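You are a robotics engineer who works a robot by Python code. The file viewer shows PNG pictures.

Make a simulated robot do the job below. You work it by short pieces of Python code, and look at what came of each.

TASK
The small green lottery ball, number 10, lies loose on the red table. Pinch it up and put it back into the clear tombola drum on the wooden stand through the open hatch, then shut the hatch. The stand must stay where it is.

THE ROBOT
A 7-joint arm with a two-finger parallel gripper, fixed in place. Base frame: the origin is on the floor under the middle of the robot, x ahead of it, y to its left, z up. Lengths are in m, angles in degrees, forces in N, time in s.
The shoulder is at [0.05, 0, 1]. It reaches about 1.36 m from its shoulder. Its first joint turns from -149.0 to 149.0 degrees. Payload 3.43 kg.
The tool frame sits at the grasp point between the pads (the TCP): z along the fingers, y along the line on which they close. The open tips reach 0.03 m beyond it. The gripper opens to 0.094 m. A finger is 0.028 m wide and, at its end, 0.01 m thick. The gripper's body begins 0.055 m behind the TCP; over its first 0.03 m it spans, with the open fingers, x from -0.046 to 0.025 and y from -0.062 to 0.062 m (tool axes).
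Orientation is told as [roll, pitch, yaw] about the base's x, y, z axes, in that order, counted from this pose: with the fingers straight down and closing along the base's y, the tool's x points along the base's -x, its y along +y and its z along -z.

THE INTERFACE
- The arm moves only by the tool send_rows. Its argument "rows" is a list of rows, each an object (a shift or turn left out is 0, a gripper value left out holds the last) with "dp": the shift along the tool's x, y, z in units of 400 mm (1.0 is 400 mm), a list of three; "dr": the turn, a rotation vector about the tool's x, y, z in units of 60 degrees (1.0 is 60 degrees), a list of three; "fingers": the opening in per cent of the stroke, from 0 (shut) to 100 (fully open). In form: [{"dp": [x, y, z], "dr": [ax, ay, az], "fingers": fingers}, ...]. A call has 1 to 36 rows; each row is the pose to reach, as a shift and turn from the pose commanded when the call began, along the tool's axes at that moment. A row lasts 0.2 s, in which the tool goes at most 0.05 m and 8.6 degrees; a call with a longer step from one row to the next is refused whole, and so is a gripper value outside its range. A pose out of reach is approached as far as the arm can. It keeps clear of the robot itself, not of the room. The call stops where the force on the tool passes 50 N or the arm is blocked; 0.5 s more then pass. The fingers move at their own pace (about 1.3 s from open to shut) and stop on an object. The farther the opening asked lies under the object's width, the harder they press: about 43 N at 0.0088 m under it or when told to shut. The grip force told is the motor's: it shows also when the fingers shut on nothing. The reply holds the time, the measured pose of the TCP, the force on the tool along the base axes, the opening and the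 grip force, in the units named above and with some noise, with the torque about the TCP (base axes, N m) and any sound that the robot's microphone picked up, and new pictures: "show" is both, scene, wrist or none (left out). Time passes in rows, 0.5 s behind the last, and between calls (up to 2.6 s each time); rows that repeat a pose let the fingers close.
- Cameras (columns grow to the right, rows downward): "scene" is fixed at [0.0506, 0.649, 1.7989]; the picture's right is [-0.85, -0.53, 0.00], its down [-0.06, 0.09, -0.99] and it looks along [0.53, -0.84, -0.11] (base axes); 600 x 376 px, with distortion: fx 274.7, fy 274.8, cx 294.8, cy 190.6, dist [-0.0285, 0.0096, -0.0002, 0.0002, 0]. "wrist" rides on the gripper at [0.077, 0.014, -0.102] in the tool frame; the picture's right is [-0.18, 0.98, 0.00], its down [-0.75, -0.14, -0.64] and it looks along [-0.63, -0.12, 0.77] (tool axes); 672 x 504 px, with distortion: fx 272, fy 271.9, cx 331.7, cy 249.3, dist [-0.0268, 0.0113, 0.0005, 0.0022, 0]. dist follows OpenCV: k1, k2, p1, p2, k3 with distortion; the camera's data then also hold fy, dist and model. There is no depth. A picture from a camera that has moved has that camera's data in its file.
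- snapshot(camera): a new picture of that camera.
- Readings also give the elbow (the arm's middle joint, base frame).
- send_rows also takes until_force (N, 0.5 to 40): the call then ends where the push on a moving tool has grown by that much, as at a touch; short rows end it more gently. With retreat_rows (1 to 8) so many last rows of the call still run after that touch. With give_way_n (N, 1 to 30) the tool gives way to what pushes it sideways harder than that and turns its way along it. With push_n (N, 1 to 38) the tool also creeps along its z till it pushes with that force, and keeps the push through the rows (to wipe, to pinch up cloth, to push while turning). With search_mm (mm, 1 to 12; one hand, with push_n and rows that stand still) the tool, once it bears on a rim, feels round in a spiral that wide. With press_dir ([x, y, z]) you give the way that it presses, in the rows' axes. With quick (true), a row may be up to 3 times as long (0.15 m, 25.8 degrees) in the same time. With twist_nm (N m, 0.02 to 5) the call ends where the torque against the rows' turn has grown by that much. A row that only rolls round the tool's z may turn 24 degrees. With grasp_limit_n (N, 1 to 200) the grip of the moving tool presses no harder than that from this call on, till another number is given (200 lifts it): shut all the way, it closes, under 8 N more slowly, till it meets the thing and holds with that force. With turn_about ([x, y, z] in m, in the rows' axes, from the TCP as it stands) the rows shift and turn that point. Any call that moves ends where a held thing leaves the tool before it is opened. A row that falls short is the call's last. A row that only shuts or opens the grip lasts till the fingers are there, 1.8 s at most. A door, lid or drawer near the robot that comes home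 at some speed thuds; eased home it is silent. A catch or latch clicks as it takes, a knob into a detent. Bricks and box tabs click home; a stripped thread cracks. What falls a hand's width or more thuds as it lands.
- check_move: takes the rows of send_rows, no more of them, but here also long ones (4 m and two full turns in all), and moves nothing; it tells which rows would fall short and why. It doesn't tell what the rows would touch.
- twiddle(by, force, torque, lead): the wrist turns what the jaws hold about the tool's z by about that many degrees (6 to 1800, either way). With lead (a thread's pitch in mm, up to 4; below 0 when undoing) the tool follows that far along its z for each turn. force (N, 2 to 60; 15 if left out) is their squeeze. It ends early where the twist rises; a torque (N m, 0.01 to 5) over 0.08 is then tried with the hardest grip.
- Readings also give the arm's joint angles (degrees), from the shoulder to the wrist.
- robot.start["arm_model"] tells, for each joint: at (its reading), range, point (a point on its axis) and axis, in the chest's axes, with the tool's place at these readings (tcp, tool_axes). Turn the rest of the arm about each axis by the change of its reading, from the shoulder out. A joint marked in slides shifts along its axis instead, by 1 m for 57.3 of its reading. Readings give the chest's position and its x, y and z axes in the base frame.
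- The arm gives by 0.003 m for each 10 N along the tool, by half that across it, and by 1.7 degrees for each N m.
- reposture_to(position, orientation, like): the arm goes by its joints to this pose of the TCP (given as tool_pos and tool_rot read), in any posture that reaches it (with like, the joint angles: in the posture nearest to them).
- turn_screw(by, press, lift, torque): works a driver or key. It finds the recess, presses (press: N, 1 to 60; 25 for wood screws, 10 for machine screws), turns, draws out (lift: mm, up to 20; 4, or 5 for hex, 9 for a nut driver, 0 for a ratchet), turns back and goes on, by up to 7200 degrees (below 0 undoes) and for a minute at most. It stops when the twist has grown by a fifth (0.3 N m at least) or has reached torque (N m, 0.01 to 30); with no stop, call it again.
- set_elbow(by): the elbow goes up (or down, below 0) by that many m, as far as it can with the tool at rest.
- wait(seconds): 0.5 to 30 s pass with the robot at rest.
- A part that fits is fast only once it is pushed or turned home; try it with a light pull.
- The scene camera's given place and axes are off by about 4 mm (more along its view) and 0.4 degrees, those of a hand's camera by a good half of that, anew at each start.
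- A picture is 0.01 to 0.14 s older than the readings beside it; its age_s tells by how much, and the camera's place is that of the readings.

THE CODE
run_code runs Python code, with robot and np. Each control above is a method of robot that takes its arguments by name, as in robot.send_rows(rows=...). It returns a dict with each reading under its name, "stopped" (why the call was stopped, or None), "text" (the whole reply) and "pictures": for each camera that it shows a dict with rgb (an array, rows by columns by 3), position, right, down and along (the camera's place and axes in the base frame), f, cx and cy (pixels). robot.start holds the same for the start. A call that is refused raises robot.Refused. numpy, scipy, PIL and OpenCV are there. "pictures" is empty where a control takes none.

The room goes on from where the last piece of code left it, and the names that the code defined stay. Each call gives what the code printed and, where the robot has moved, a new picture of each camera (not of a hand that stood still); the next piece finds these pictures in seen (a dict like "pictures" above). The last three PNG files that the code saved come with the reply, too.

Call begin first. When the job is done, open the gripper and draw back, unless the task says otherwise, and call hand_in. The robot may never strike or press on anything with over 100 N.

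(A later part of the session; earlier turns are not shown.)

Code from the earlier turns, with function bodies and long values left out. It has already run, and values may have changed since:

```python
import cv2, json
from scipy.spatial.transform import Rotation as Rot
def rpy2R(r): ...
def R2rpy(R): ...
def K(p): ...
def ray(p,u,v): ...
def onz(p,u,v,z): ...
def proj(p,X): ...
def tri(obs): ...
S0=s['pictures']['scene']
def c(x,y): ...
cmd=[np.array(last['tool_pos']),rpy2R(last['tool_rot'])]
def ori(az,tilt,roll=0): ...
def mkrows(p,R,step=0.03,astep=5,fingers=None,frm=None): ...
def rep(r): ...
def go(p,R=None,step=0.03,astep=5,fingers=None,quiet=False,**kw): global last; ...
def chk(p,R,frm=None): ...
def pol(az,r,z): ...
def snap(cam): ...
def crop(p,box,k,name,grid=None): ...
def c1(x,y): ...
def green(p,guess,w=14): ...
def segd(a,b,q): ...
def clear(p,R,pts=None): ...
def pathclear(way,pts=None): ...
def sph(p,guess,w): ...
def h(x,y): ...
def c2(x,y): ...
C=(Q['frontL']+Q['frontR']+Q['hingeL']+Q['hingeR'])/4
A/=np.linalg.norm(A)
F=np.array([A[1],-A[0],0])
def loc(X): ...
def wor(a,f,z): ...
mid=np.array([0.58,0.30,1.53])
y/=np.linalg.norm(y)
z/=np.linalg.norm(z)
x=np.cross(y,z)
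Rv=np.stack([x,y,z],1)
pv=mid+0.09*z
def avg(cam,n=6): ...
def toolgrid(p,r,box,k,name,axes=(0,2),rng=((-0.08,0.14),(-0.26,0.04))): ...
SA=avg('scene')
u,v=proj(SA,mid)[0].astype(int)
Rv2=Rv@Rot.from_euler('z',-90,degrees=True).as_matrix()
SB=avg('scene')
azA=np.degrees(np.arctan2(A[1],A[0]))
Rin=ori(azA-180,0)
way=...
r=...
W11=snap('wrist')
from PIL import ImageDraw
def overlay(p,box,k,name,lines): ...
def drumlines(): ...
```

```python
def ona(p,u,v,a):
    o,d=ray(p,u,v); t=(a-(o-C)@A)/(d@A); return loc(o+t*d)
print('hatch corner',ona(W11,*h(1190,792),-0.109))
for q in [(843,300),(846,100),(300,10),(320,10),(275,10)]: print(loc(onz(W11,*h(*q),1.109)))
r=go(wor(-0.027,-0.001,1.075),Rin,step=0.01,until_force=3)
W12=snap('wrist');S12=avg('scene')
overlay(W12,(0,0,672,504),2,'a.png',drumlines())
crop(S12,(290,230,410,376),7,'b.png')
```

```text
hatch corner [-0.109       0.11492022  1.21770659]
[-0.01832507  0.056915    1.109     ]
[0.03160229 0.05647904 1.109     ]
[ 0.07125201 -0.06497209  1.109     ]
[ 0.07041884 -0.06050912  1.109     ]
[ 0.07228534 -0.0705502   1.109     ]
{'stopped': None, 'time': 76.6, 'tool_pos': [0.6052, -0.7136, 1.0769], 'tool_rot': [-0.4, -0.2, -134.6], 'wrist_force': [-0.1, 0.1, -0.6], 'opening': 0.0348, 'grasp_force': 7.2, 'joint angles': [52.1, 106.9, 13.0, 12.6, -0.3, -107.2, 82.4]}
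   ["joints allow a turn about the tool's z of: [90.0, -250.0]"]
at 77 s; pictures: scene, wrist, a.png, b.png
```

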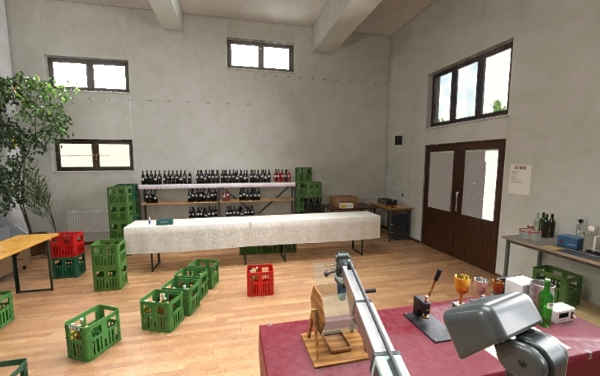

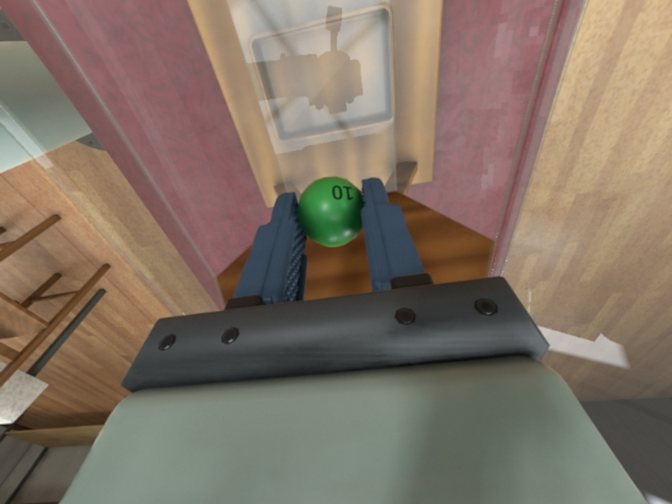

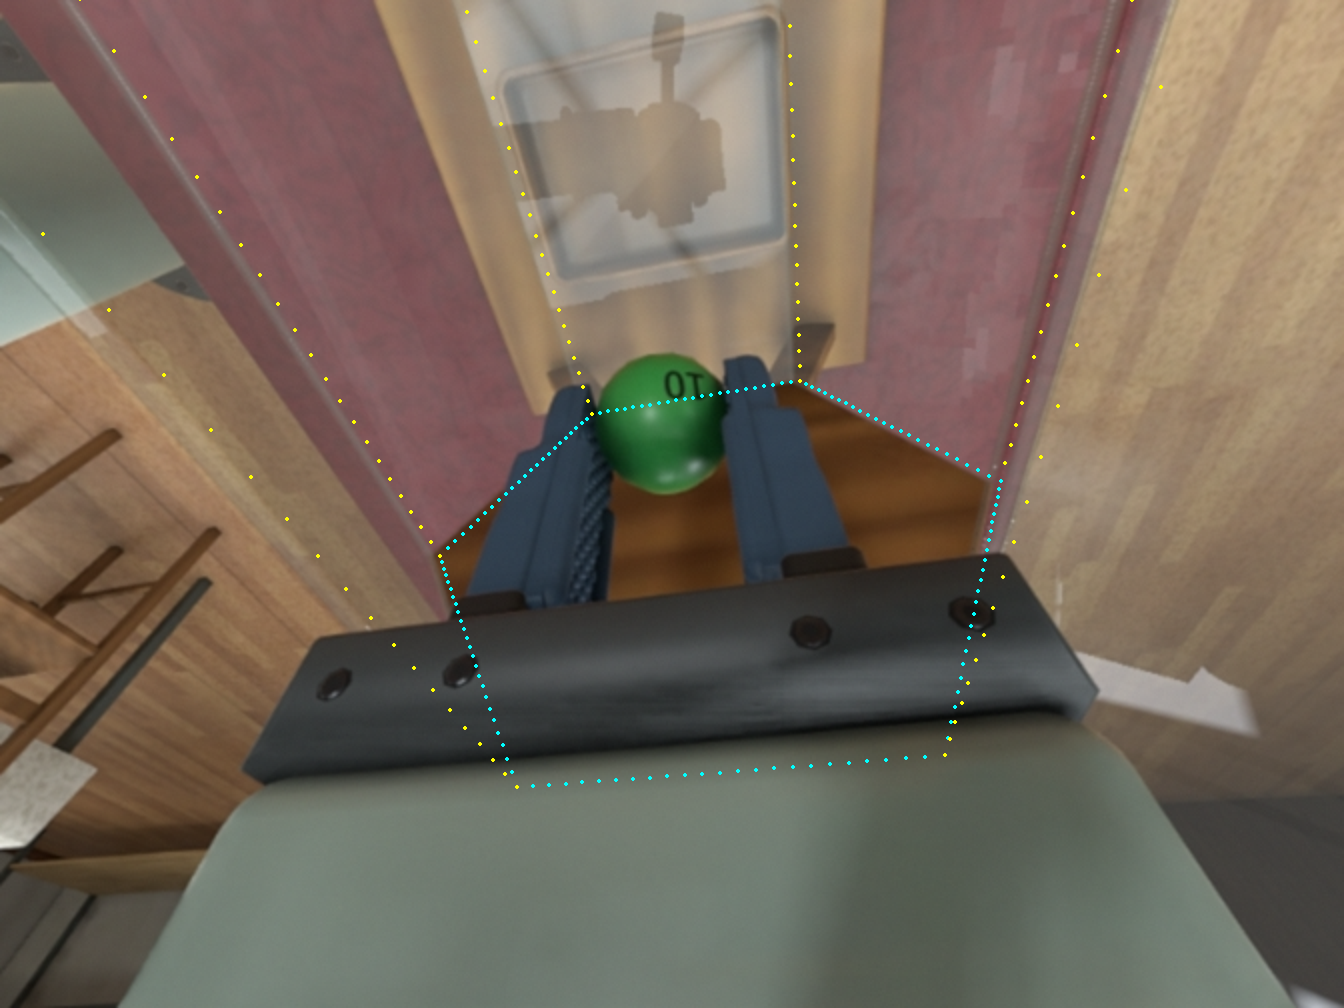

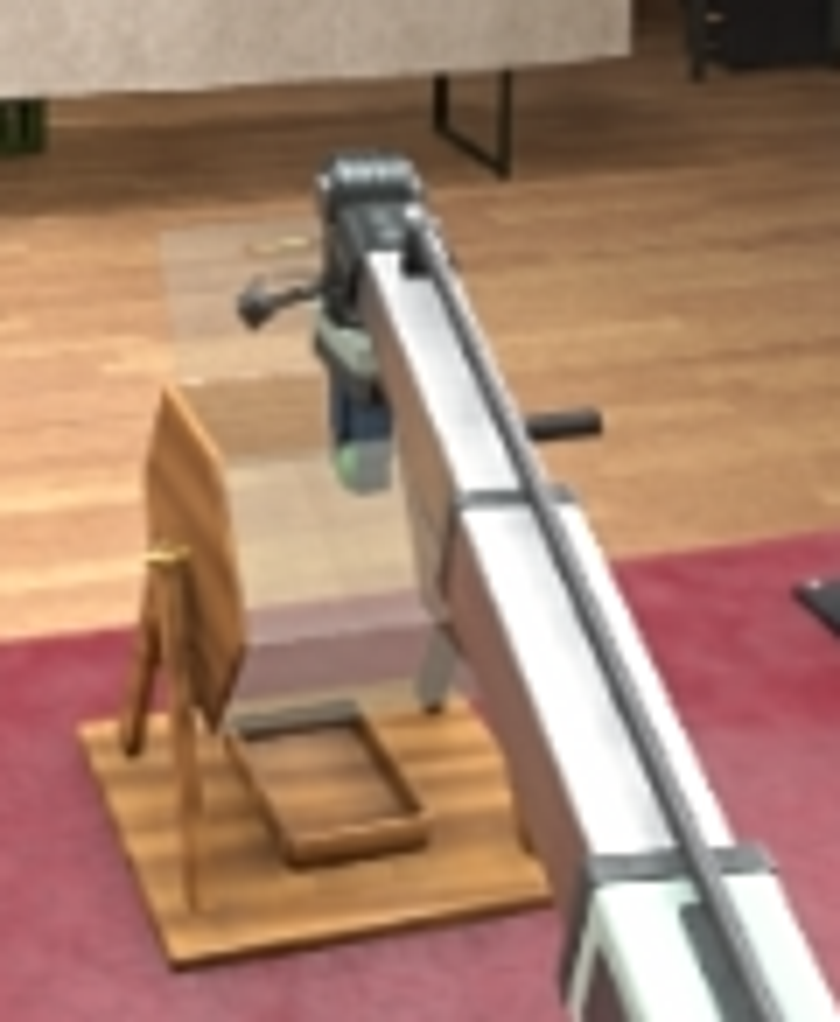

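```python
r=go(wor(-0.027,-0.001,1.03),Rin,step=0.005,until_force=2.5)
if not r['stopped']: r=go(wor(-0.027,-0.001,0.98),Rin,step=0.004,until_force=2.5)
r=robot.wait(seconds=0.6);rep(r);print(loc(np.array(r['tool_pos'])))
W13=snap('wrist');S13=avg('scene')
overlay(W13,(0,0,672,504),2,'a.png',drumlines())
crop(S13,(290,230,410,376),7,'b.png')
```

```text
{'stopped': None, 'time': 78.8, 'tool_pos': [0.6051, -0.7151, 1.0301], 'tool_rot': [-0.4, -0.2, -134.6], 'wrist_force': [-0.4, -0.5, -0.6], 'opening': 0.0348, 'grasp_force': 7.7, 'joint angles': [52.1, 104.3, 12.6, 12.3, -0.3, -104.6, 82.4]}
   ["joints allow a turn about the tool's z of: [90.0, -250.0]"]
{'stopped': None, 'time': 81.8, 'tool_pos': [0.6044, -0.7146, 0.9803], 'tool_rot': [-0.4, -0.2, -134.6], 'wrist_force': [0.0, 0.6, -0.8], 'opening': 0.0348, 'grasp_force': 7.3, 'joint angles': [52.1, 101.3, 12.3, 12.0, -0.2, -101.6, 82.4]}
   ["joints allow a turn about the tool's z of: [90.0, -250.0]"]
{'stopped': None, 'time': 82.4, 'tool_pos': [0.6044, -0.7146, 0.9804], 'tool_rot': [-0.4, -0.2, -134.6], 'wrist_force': [-0.7, -1.4, -0.5], 'opening': 0.0348, 'grasp_force': 7.8, 'joint angles': [52.1, 101.3, 12.3, 12.0, -0.2, -101.6, 82.4]}
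   ['mean force: [0.22, -0.36, -0.49]']
[-2.78119606e-02 -7.06822134e-04  9.80400000e-01]
at 82 s; pictures: scene, wrist, a.png, b.png
```

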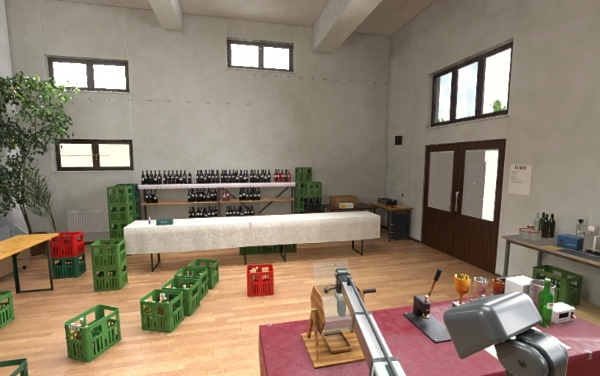

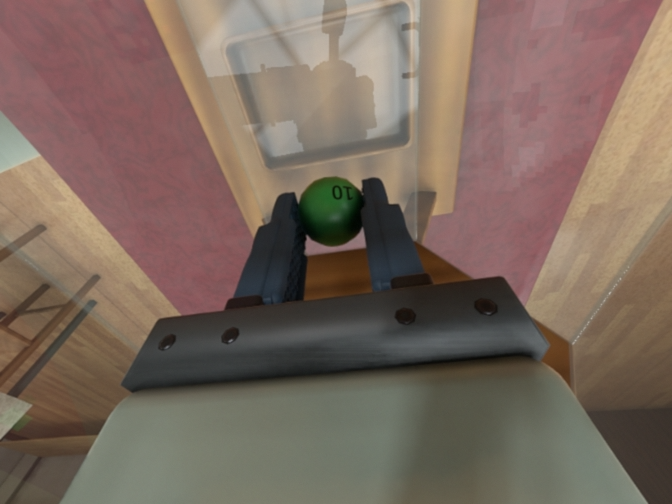

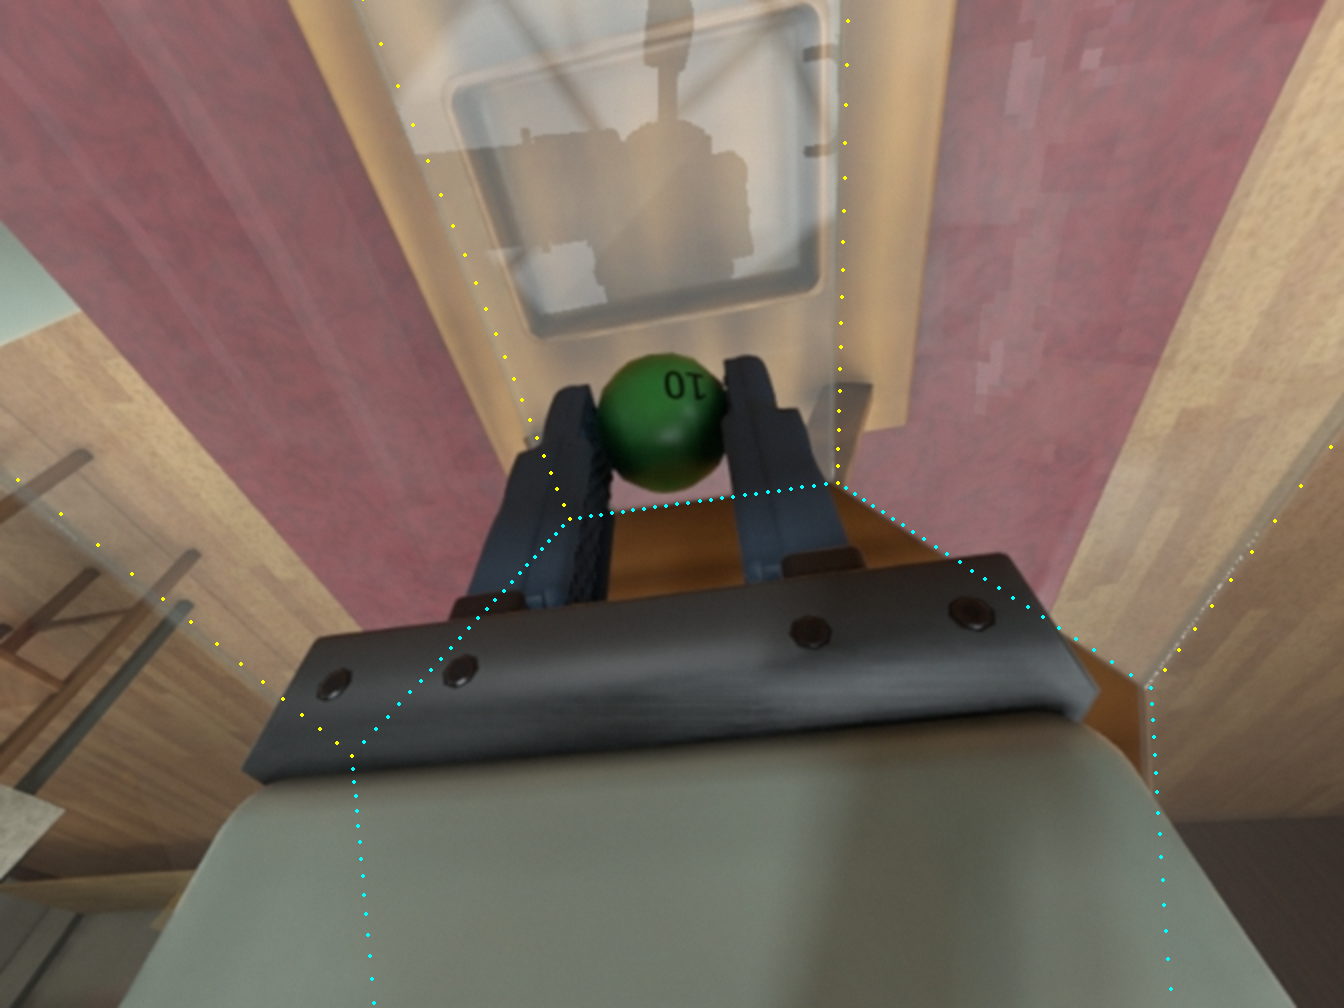

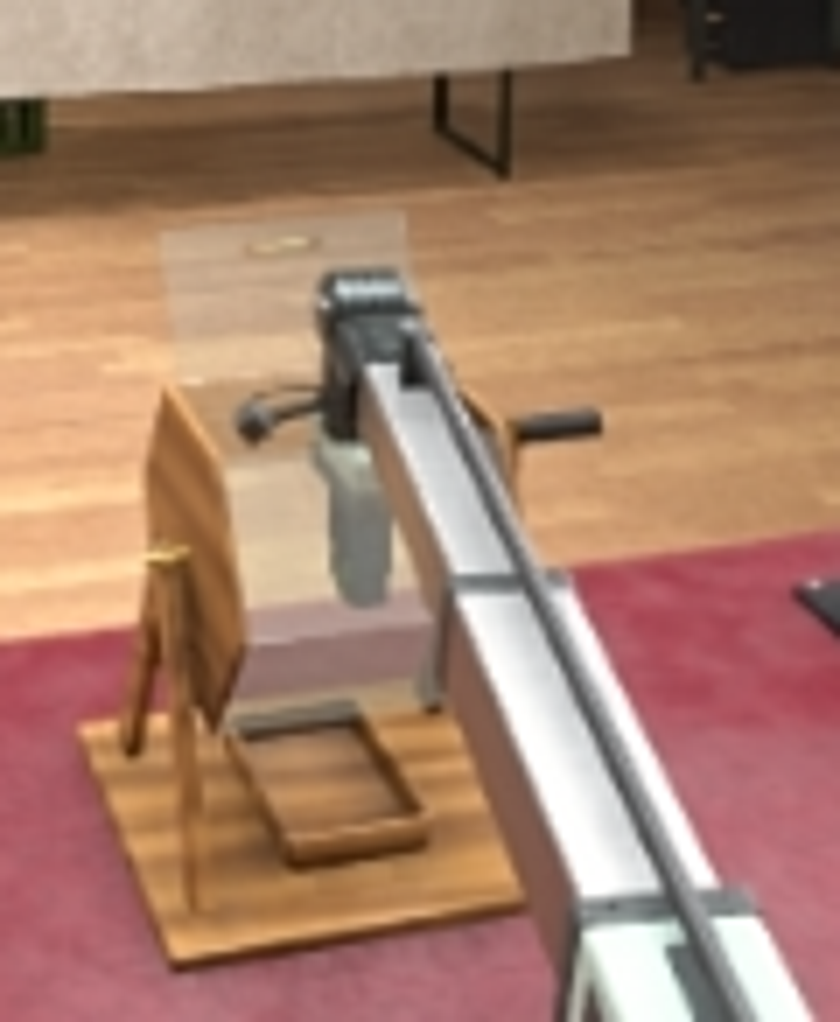

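```python
r=robot.send_rows(rows=[{'fingers':50}]*4);rep(r)
r=robot.wait(seconds=2);rep(r)
```

```text
{'stopped': None, 'time': 83.8, 'tool_pos': [0.6044, -0.7146, 0.9804], 'tool_rot': [-0.4, -0.2, -134.6], 'wrist_force': [1.0, 0.7, -0.6], 'opening': 0.0467, 'grasp_force': 0.1, 'joint angles': [52.1, 101.3, 12.3, 12.0, -0.2, -101.6, 82.4]}
   ['mean force: [0.19, 0.08, 0.03]', "joints allow a turn about the tool's z of: [90.0, -250.0]"]
{'stopped': None, 'time': 85.8, 'tool_pos': [0.6044, -0.7146, 0.9805], 'tool_rot': [-0.4, -0.2, -134.6], 'wrist_force': [-0.3, 0.0, -0.1], 'opening': 0.0467, 'grasp_force': 0.1, 'joint angles': [52.1, 101.3, 12.3, 12.0, -0.2, -101.6, 82.4]}
   ['mean force: [0.0, 0.1, 0.02]']
at 86 s; pictures: scene, wrist
```

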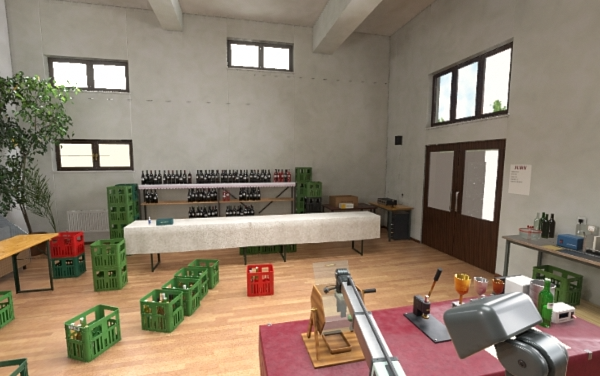

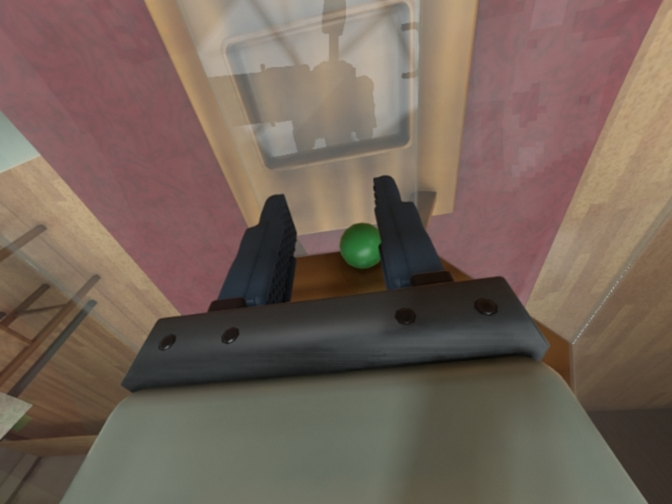

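```python
r=go(wor(-0.027,-0.001,1.08),Rin,step=0.005,until_force=3)
if not r['stopped']: r=go(wor(-0.027,-0.001,1.18),Rin,step=0.01,until_force=3)
W14=snap('wrist')
overlay(W14,(0,0,672,504),2,'a.png',drumlines())
```

```text
{'stopped': None, 'time': 90.4, 'tool_pos': [0.606, -0.7129, 1.0799], 'tool_rot': [-0.4, -0.2, -134.6], 'wrist_force': [-0.6, 0.6, 0.8], 'opening': 0.0467, 'grasp_force': 0.0, 'joint angles': [52.1, 107.2, 13.0, 12.7, -0.3, -107.5, 82.4]}
   ["joints allow a turn about the tool's z of: [90.0, -250.0]"]
{'stopped': None, 'time': 94.8, 'tool_pos': [0.6043, -0.7142, 1.1809], 'tool_rot': [-0.4, -0.2, -134.6], 'wrist_force': [-0.3, 1.3, 0.8], 'opening': 0.0467, 'grasp_force': 0.1, 'joint angles': [52.1, 112.8, 14.0, 13.7, -0.3, -113.1, 82.4]}
   ["joints allow a turn about the tool's z of: [90.0, -60.0]"]
at 95 s; pictures: scene, wrist, a.png
```

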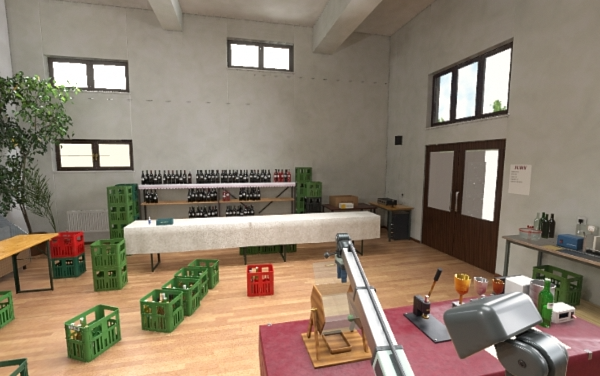

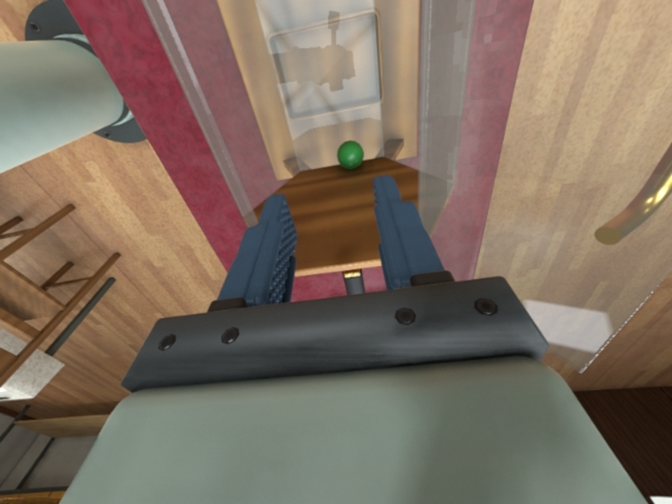

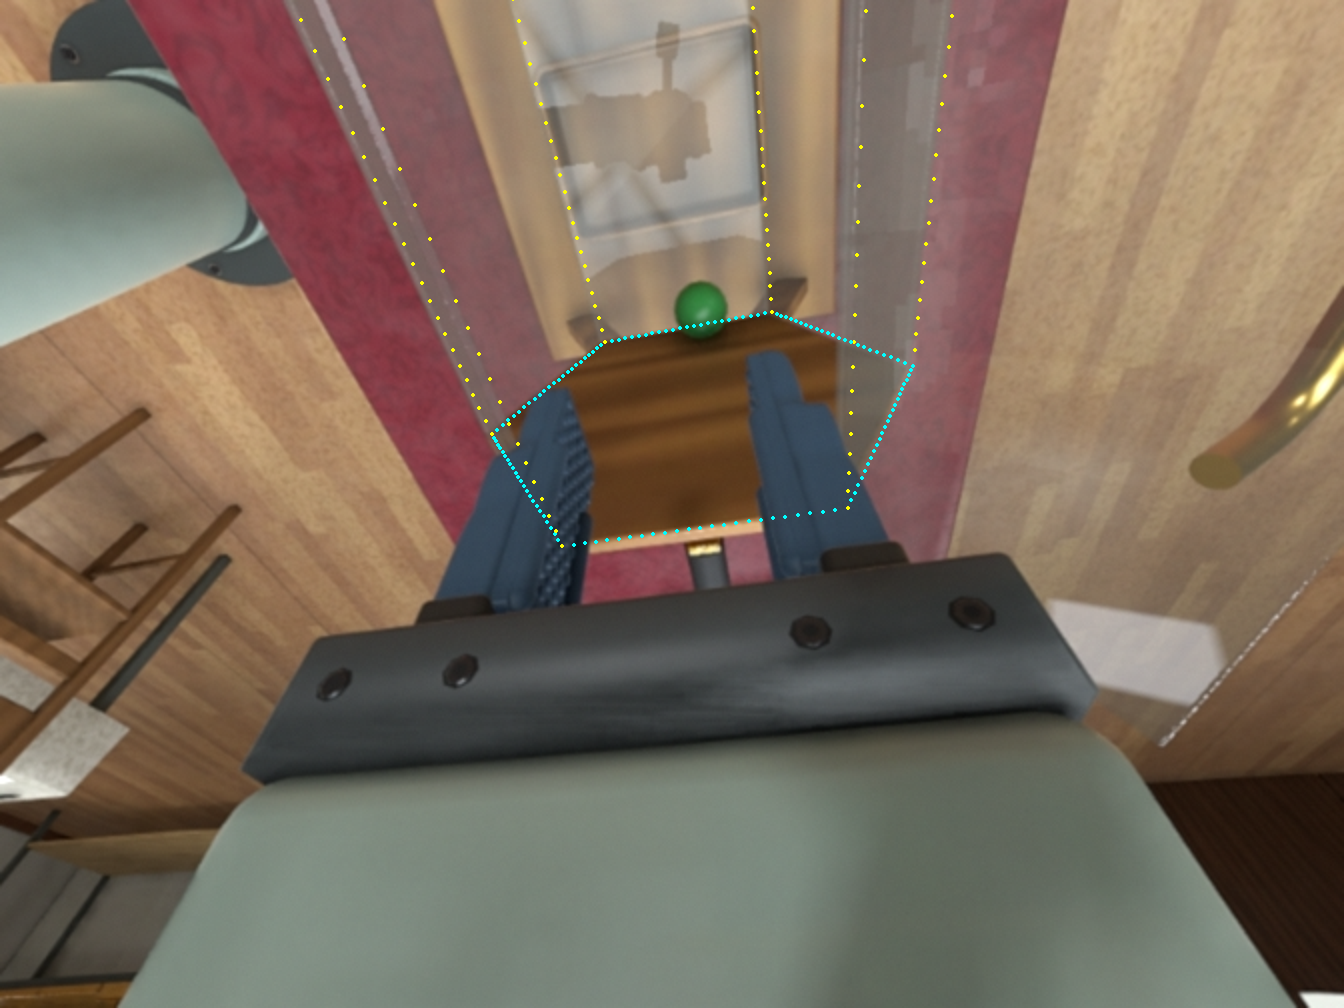

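```python
way=[(wor(-0.01,-0.01,1.275),ori(-105,18)),(wor(0.03,0.12,1.28),ori(-120,16))]
for p,R in way:
    chk(p,R); r=go(p,R,step=0.02,astep=5,fingers=100,quiet=True)
rep(r); robot.wait(seconds=0.5); H1=avg('wrist',3)
p,R=wor(0.0,0.14,1.28),ori(-45,8);chk(p,R)
r=go(p,R,step=0.02); robot.wait(seconds=0.5); H2=avg('wrist',3)
crop(H1,(200,60,500,310),4,'a.png');crop(H2,(200,60,500,310),4,'b.png')
```

```text
every row is in reach
every row is in reach
{'stopped': None, 'time': 98.5, 'tool_pos': [0.7312, -0.7597, 1.2811], 'tool_rot': [-0.1, -16.1, -120.0], 'wrist_force': [0.4, 0.7, -0.3], 'opening': 0.094, 'grasp_force': 0.1, 'joint angles': [45.0, 115.2, 17.6, 17.3, -16.6, -110.3, 68.6]}
   ["joints allow a turn about the tool's z of: [100.0, -70.0]"]
every row is in reach
{'stopped': None, 'time': 102.6, 'tool_pos': [0.7251, -0.7927, 1.2802], 'tool_rot': [-0.3, -7.8, -44.9], 'wrist_force': [-0.5, -0.8, 0.3], 'opening': 0.094, 'grasp_force': 0.3, 'joint angles': [49.7, 115.2, 17.9, 17.7, 0.4, -107.4, -4.6]}
   ["joints allow a turn about the tool's z of: [170.0, -160.0]"]
at 103 s; pictures: scene, wrist, a.png, b.png
```

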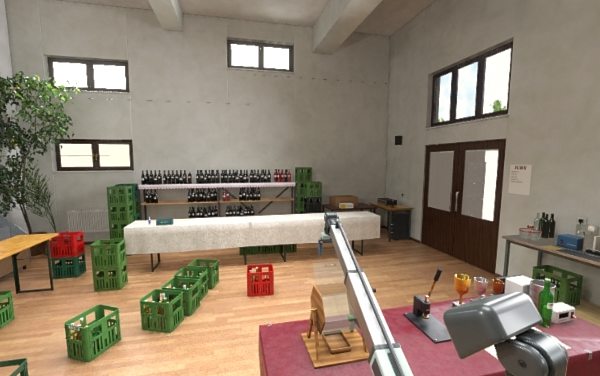

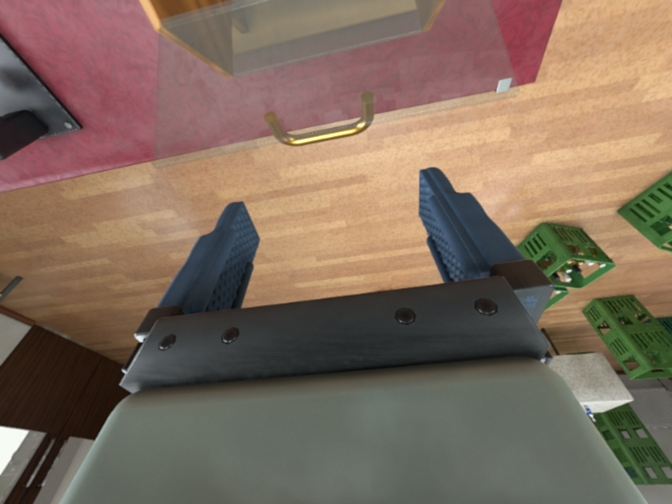

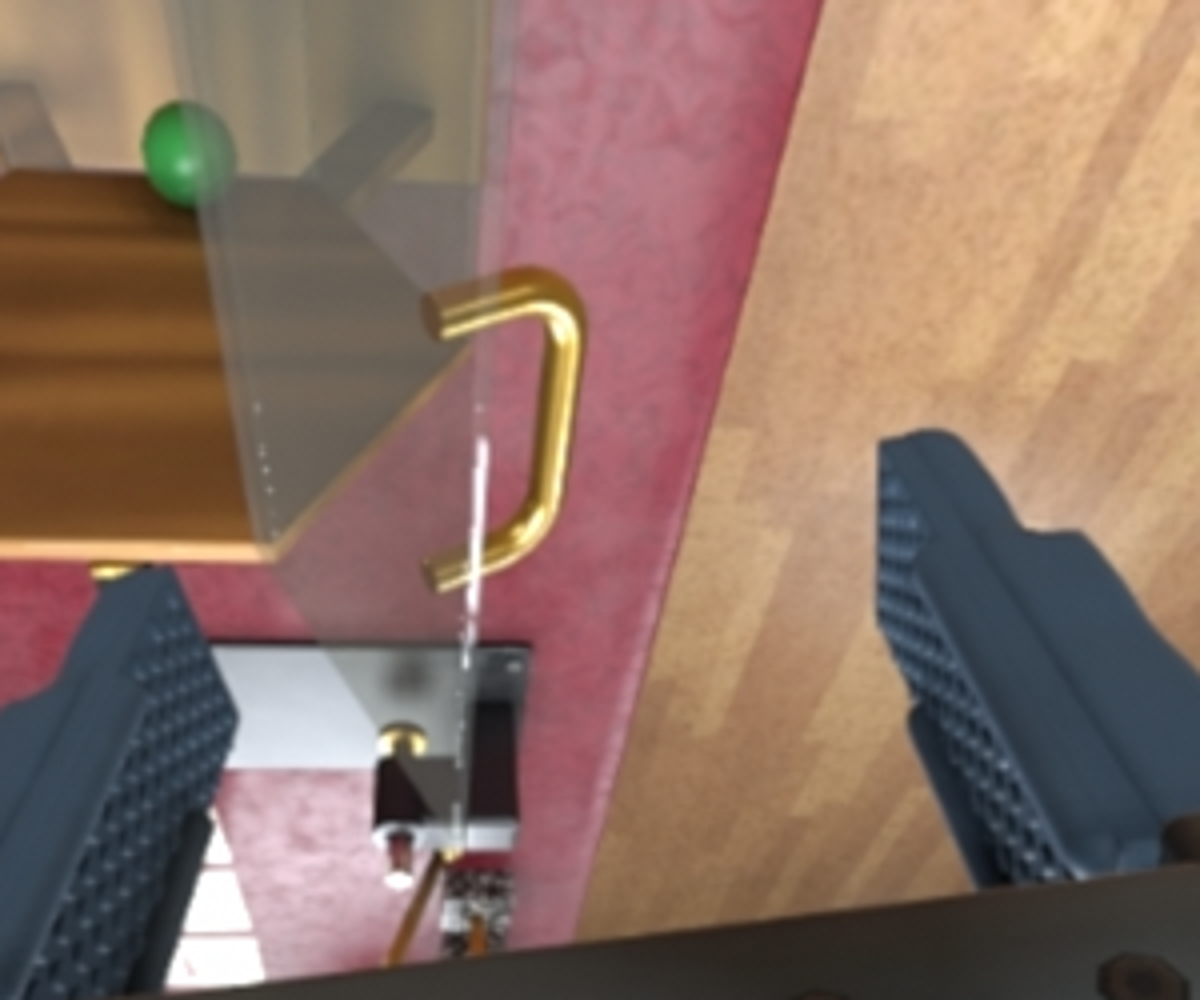

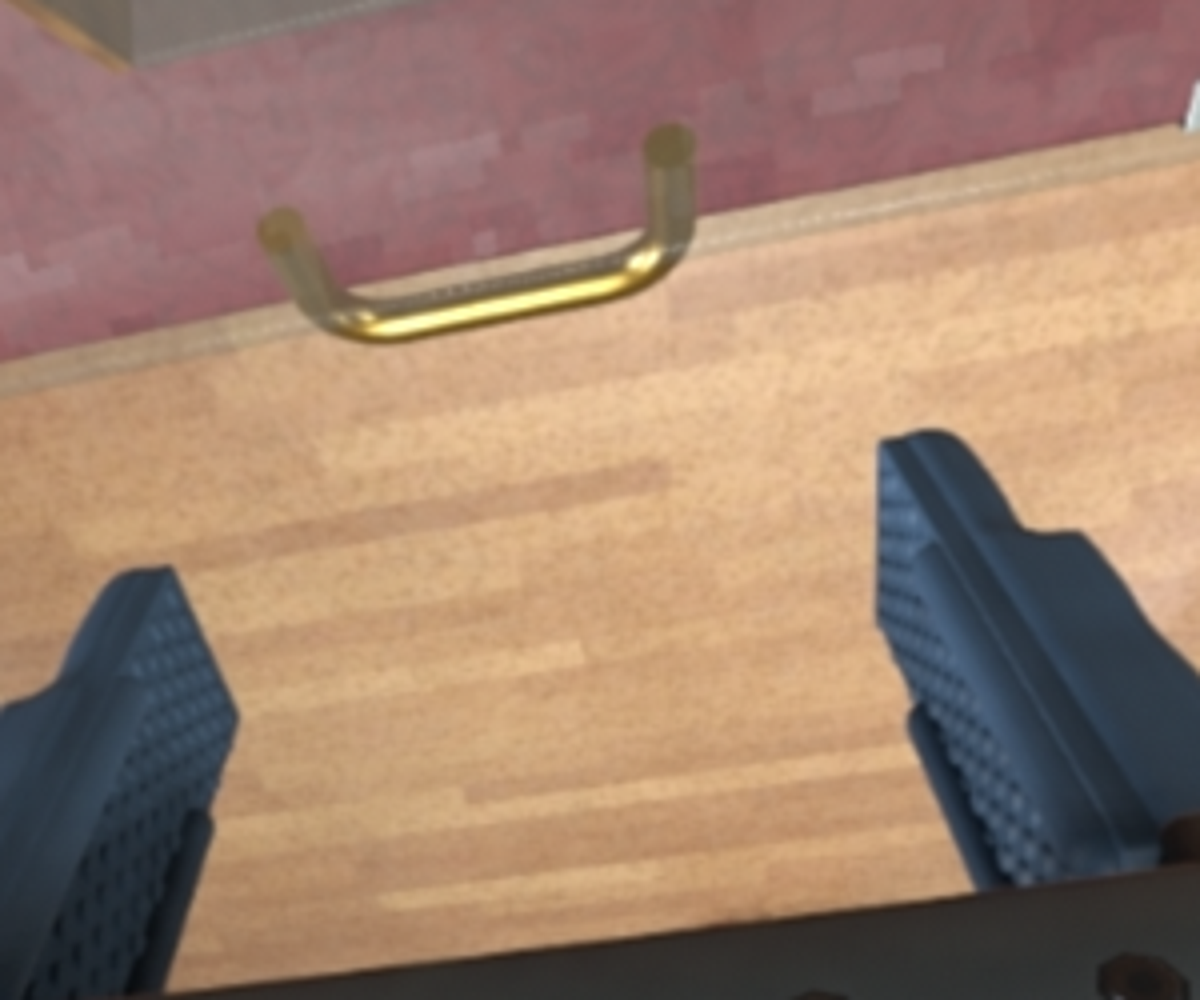

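```python
def k4(x,y): return 200+(x+.5)/4-.5,60+(y+.5)/4-.5
fR,e=tri([(H1,*k4(432,575)),(H2,*k4(281,229)),(W14,*h(1214,471)),(W11,*h(1257,510))]);print('footR',loc(fR).round(4),np.round(e,4))
fL,e=tri([(H1,*k4(432,317)),(H2,*k4(669,146))]);print('footL',loc(fL).round(4),np.round(e,4))
def line_fz(p,pts):
    # line parallel to A seen at pixels -> constraint in (f,z)
    out=[]
    for q in pts:
        o,d=ray(p,*q); o=loc(o); d=np.array([d@F,d[2]]); n=np.array([d[1],-d[0]]); n/=np.linalg.norm(n); out.append((n,n@o[1:]))
    return out
def solve(L):
    M=np.array([l[0] for l in L]);b=np.array([l[1] for l in L]);x=np.linalg.lstsq(M,b,rcond=None)[0];return x.round(4),(M@x-b).round(4)
print('bar',solve(line_fz(H1,[k4(560,380),k4(552,470)])+line_fz(H2,[k4(420,315),k4(570,288)])))
print('top edge',solve(line_fz(H1,[k4(482,450),k4(466,650)])+line_fz(H2,[k4(850,214),k4(450,290)])+line_fz(W14,[h(1200,703),h(1290,603)])))
print('hinge',solve(line_fz(H1,[k4(257,408),k4(273,540)])+line_fz(H2,[k4(160,57),k4(330,15)])+line_fz(W12,[h(1013,522)])+line_fz(W11,[h(851,480)])))
print('corner',loc(tri([(W14,*h(1160,744)),(H2,152,167),(H1,*k4(455,850))])[0]))
print('ball',loc(tri([(W14,*h(701,310)),(H1,*k4(188,153))])[0]))
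for q in [(520,88),(152,167)]: print(loc(onz(H2,*q,1.218)))
```

```text
footR [-0.0318  0.1089  1.1991] [0.0004 0.0021 0.0008 0.001 ]
footL [0.0292 0.1089 1.2021] [0.0008 0.0008]
bar (array([0.1315, 1.1925]), array([-0.0003,  0.0003, -0.0003,  0.0003]))
top edge (array([0.1166, 1.2174]), array([-0.0001, -0.0011,  0.0012,  0.0006, -0.0005, -0.0003]))
hinge (array([0.0739, 1.1233]), array([-0.0102, -0.0113,  0.026 ,  0.026 , -0.0179, -0.0156]))
corner [-0.10862712  0.11552642  1.21902116]
ball [-0.09211677  0.01233645  0.91720806]
[0.10611098 0.11567065 1.218     ]
[-0.10863231  0.11756527  1.218     ]
at 103 s; pictures: none, as the robot has not moved
```

```python
azF=np.degrees(np.arctan2(F[1],F[0]));print(azF)
H=np.array([0.0615,1.108])
def uu(t): return np.array([-np.cos(np.radians(t)),np.sin(np.radians(t))])
def nn(t): return np.array([np.sin(np.radians(t)),np.cos(np.radians(t))])
def hatchlines(t):
    e=H+0.123*uu(t);ft=H+0.104*uu(t)+0.0015*nn(t);br=H+0.106*uu(t)+0.0245*nn(t);col=(255,0,255)
    return [(wor(-0.108,*e),wor(0.108,*e),col),(wor(-0.108,*e),wor(-0.108,*H),col),(wor(0.108,*e),wor(0.108,*H),col),
            (wor(-0.0315,*ft),wor(-0.0315,*br),(0,255,0)),(wor(0.0295,*ft),wor(0.0295,*br),(0,255,0)),(wor(-0.0315,*br),wor(0.0295,*br),(0,255,0))]
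p,R=wor(-0.001,0.141,1.226),ori(azF,0);chk(p,R)
r=go(p,R,step=0.006,astep=2,until_force=3);print(loc(np.array(r['tool_pos'])))
robot.wait(seconds=0.5);H3=avg('wrist',2)
overlay(H3,(0,0,672,400),2,'a.png',drumlines()+hatchlines(116.6))
```

```text
-44.6186658589935
would fall short: row 2 (row 2: the arm would meet the robot's body; short by 0.006 m and 1.0 degrees; no clear posture reaches the last pose from here; it does with the tool turned by [0.0, -30.0, 0.0] degrees about the base axes)
RESYNC
{'stopped': None, 'time': 105.6, 'tool_pos': [0.7239, -0.795, 1.2321], 'tool_rot': [-0.3, -0.9, -44.7], 'wrist_force': [0.4, 0.0, -0.1], 'opening': 0.094, 'grasp_force': 0.0, 'joint angles': [49.7, 112.6, 18.1, 17.8, -0.2, -111.7, -5.1]}
   ["out of reach, approached as far as the arm can: row 10 (row 10: the arm would meet the robot's body; short by 0.005 m and 1.0 degrees)", "joints allow a turn about the tool's z of: [170.0, 0.0]"]
[-1.10545523e-03  1.40824703e-01  1.23210000e+00]
at 106 s; pictures: scene, wrist, a.png
```

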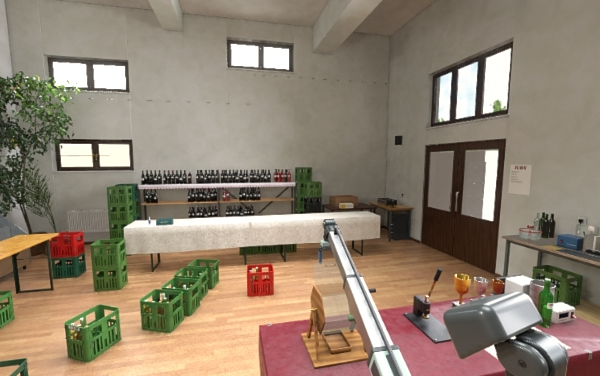

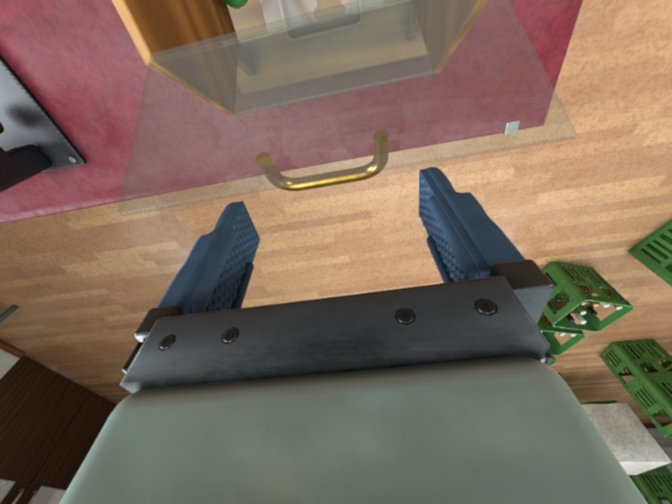

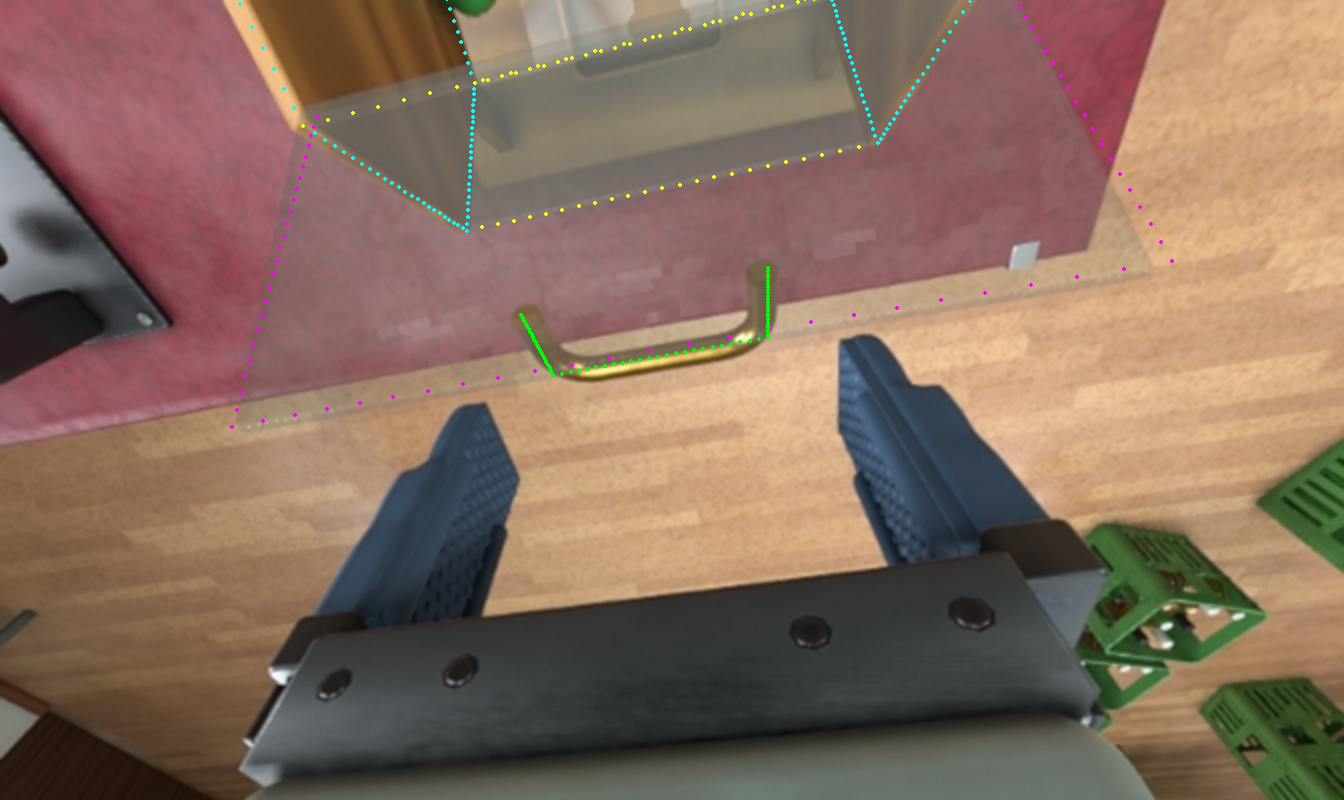

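```python
Rp=ori(azF,4)
chk(wor(-0.0015,0.088,1.225),Rp)
r=go(wor(-0.0015,0.139,1.225),Rp,step=0.004,astep=1,fingers=88)
r=go(wor(-0.0015,0.113,1.225),Rp,step=0.002,until_force=5);print(loc(np.array(r['tool_pos'])))
rep(robot.wait(seconds=1));H4=avg('wrist',2)
overlay(H4,(0,0,672,400),2,'a.png',drumlines()+hatchlines(106.7))
```

```text
every row is in reach
{'stopped': None, 'time': 107.2, 'tool_pos': [0.7227, -0.795, 1.2258], 'tool_rot': [0.5, -3.7, -44.7], 'wrist_force': [-0.5, -0.1, -0.4], 'opening': 0.0855, 'grasp_force': 0.1, 'joint angles': [49.9, 112.4, 17.7, 17.4, 0.7, -108.8, -4.9]}
   ["joints allow a turn about the tool's z of: [170.0, -160.0]"]
RESYNC
{'stopped': "stopped in row 13: the force on the tool changed by as much as was asked; the commanded pose now lies on the row's line, as far along as the tool got", 'time': 110.6, 'tool_pos': [0.7051, -0.777, 1.2262], 'tool_rot': [0.2, -3.6, -44.9], 'wrist_force': [1.0, -0.9, 1.9], 'opening': 0.0849, 'grasp_force': 0.1, 'joint angles': [49.9, 113.0, 17.0, 16.8, 0.4, -109.4, -4.9]}
   ["joints allow a turn about the tool's z of: [170.0, -160.0]", "stopped in row 13: the force on the tool changed by as much as was asked; the commanded pose now lies on the row's line, as far along as the tool got"]
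[-0.00149794  0.11479998  1.2262    ]
{'stopped': None, 'time': 111.6, 'tool_pos': [0.7049, -0.7766, 1.2259], 'tool_rot': [0.2, -3.5, -44.7], 'wrist_force': [1.3, -0.7, 4.3], 'opening': 0.0849, 'grasp_force': 0.0, 'joint angles': [50.0, 113.0, 17.0, 16.8, 0.5, -109.5, -5.2]}
   ['mean force: [0.77, -1.01, 2.82]']
at 112 s; pictures: scene, wrist, a.png
```

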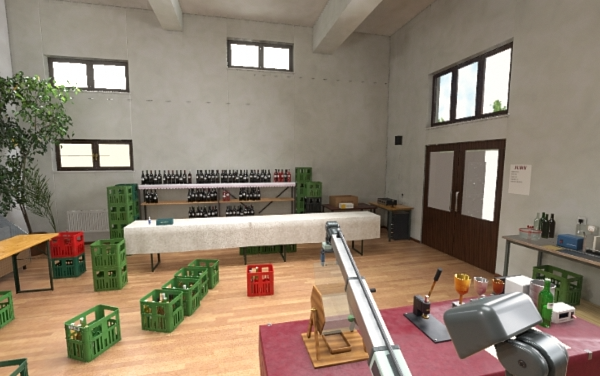

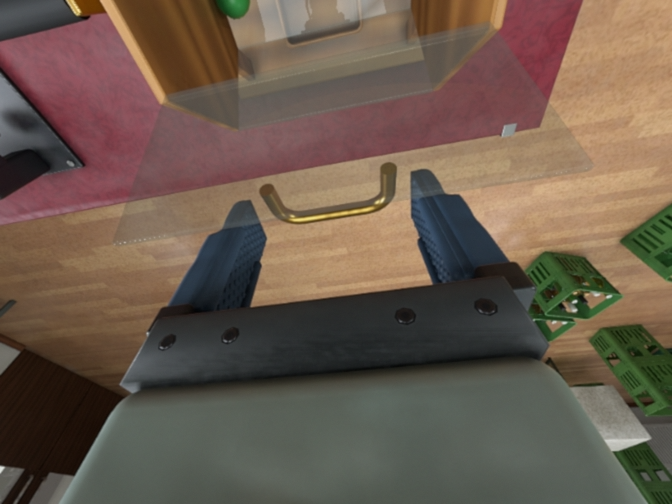

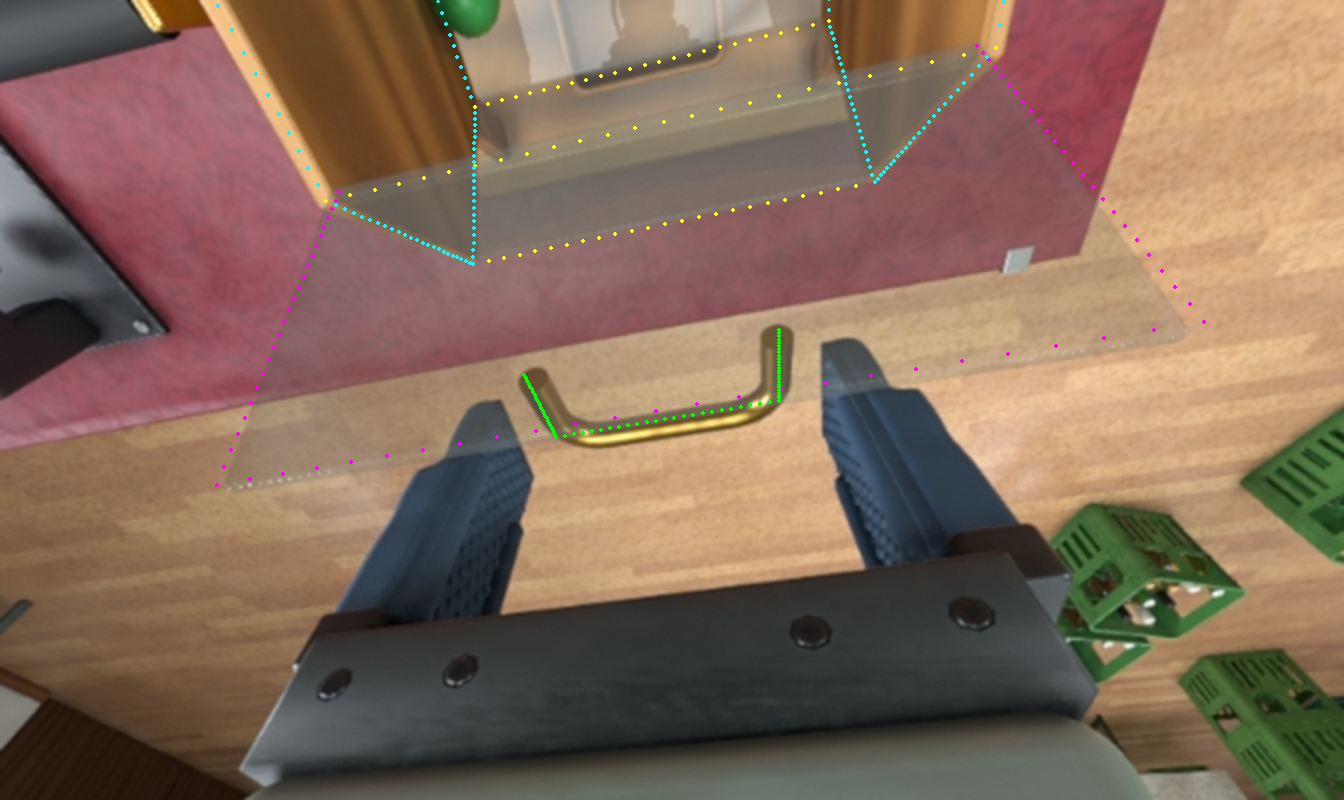

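```python
def rows_to(poses,fingers=None):
    p0,Rc=cmd;rows=[]
    for p,R in poses:
        d={'dp':list(map(float,Rc.T@(p-p0)/0.4)),'dr':list(map(float,Rot.from_matrix(Rc.T@R).as_rotvec(degrees=True)/60))}
        if fingers is not None:d['fingers']=fingers
        rows.append(d)
    return rows
def run(poses,fingers=None,**kw):
    r=robot.send_rows(rows=rows_to(poses,fingers),**kw)
    if r['stopped'] or np.linalg.norm(np.array(r['tool_pos'])-poses[-1][0])>0.005:
        cmd[0]=np.array(r['tool_pos']);cmd[1]=rpy2R(r['tool_rot']);print('RESYNC')
    else: cmd[0],cmd[1]=poses[-1]
    rep(r);return r
def feel(t=1.0):
    r=robot.wait(seconds=t)
    mf=np.array(json.loads([l for l in r['text'].split('\n') if l.startswith('mean force')][0].split(':')[1]))
    print('pos',loc(np.array(r['tool_pos'])).round(4),'rot',r['tool_rot'],'force a,f,z',np.round([mf@A,mf@F,mf[2]],2),'open',r['opening'],r['grasp_force'],[l for l in r['text'].split('\n') if 'sound' in l or 'heard' in l])
    return r,mf
off=np.array([0.1148,1.2262+0.001])-(H+0.123*uu(108))
poses=[(wor(-0.001,*(H+0.123*uu(t)+off)),Rp) for t in np.arange(108,95.9,-1)]
r=run(poses,until_force=5);feel()
H5=avg('wrist',2)
overlay(H5,(0,0,672,400),2,'a.png',drumlines()+hatchlines(96))
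```

```text
{'stopped': None, 'time': 114.8, 'tool_pos': [0.6873, -0.7592, 1.2301], 'tool_rot': [0.1, -4.2, -44.5], 'wrist_force': [-0.5, 0.3, 1.2], 'opening': 0.0828, 'grasp_force': 0.1, 'joint angles': [50.1, 113.8, 16.4, 16.1, 0.6, -109.5, -5.5]}
   ["joints allow a turn about the tool's z of: [170.0, -160.0]"]
pos [-1.2000e-03  8.9800e-02  1.2301e+00] rot [0.1, -4.2, -44.5] force a,f,z [-0.19  0.2   0.06] open 0.0828 0.0 []
at 116 s; pictures: scene, wrist, a.png
```

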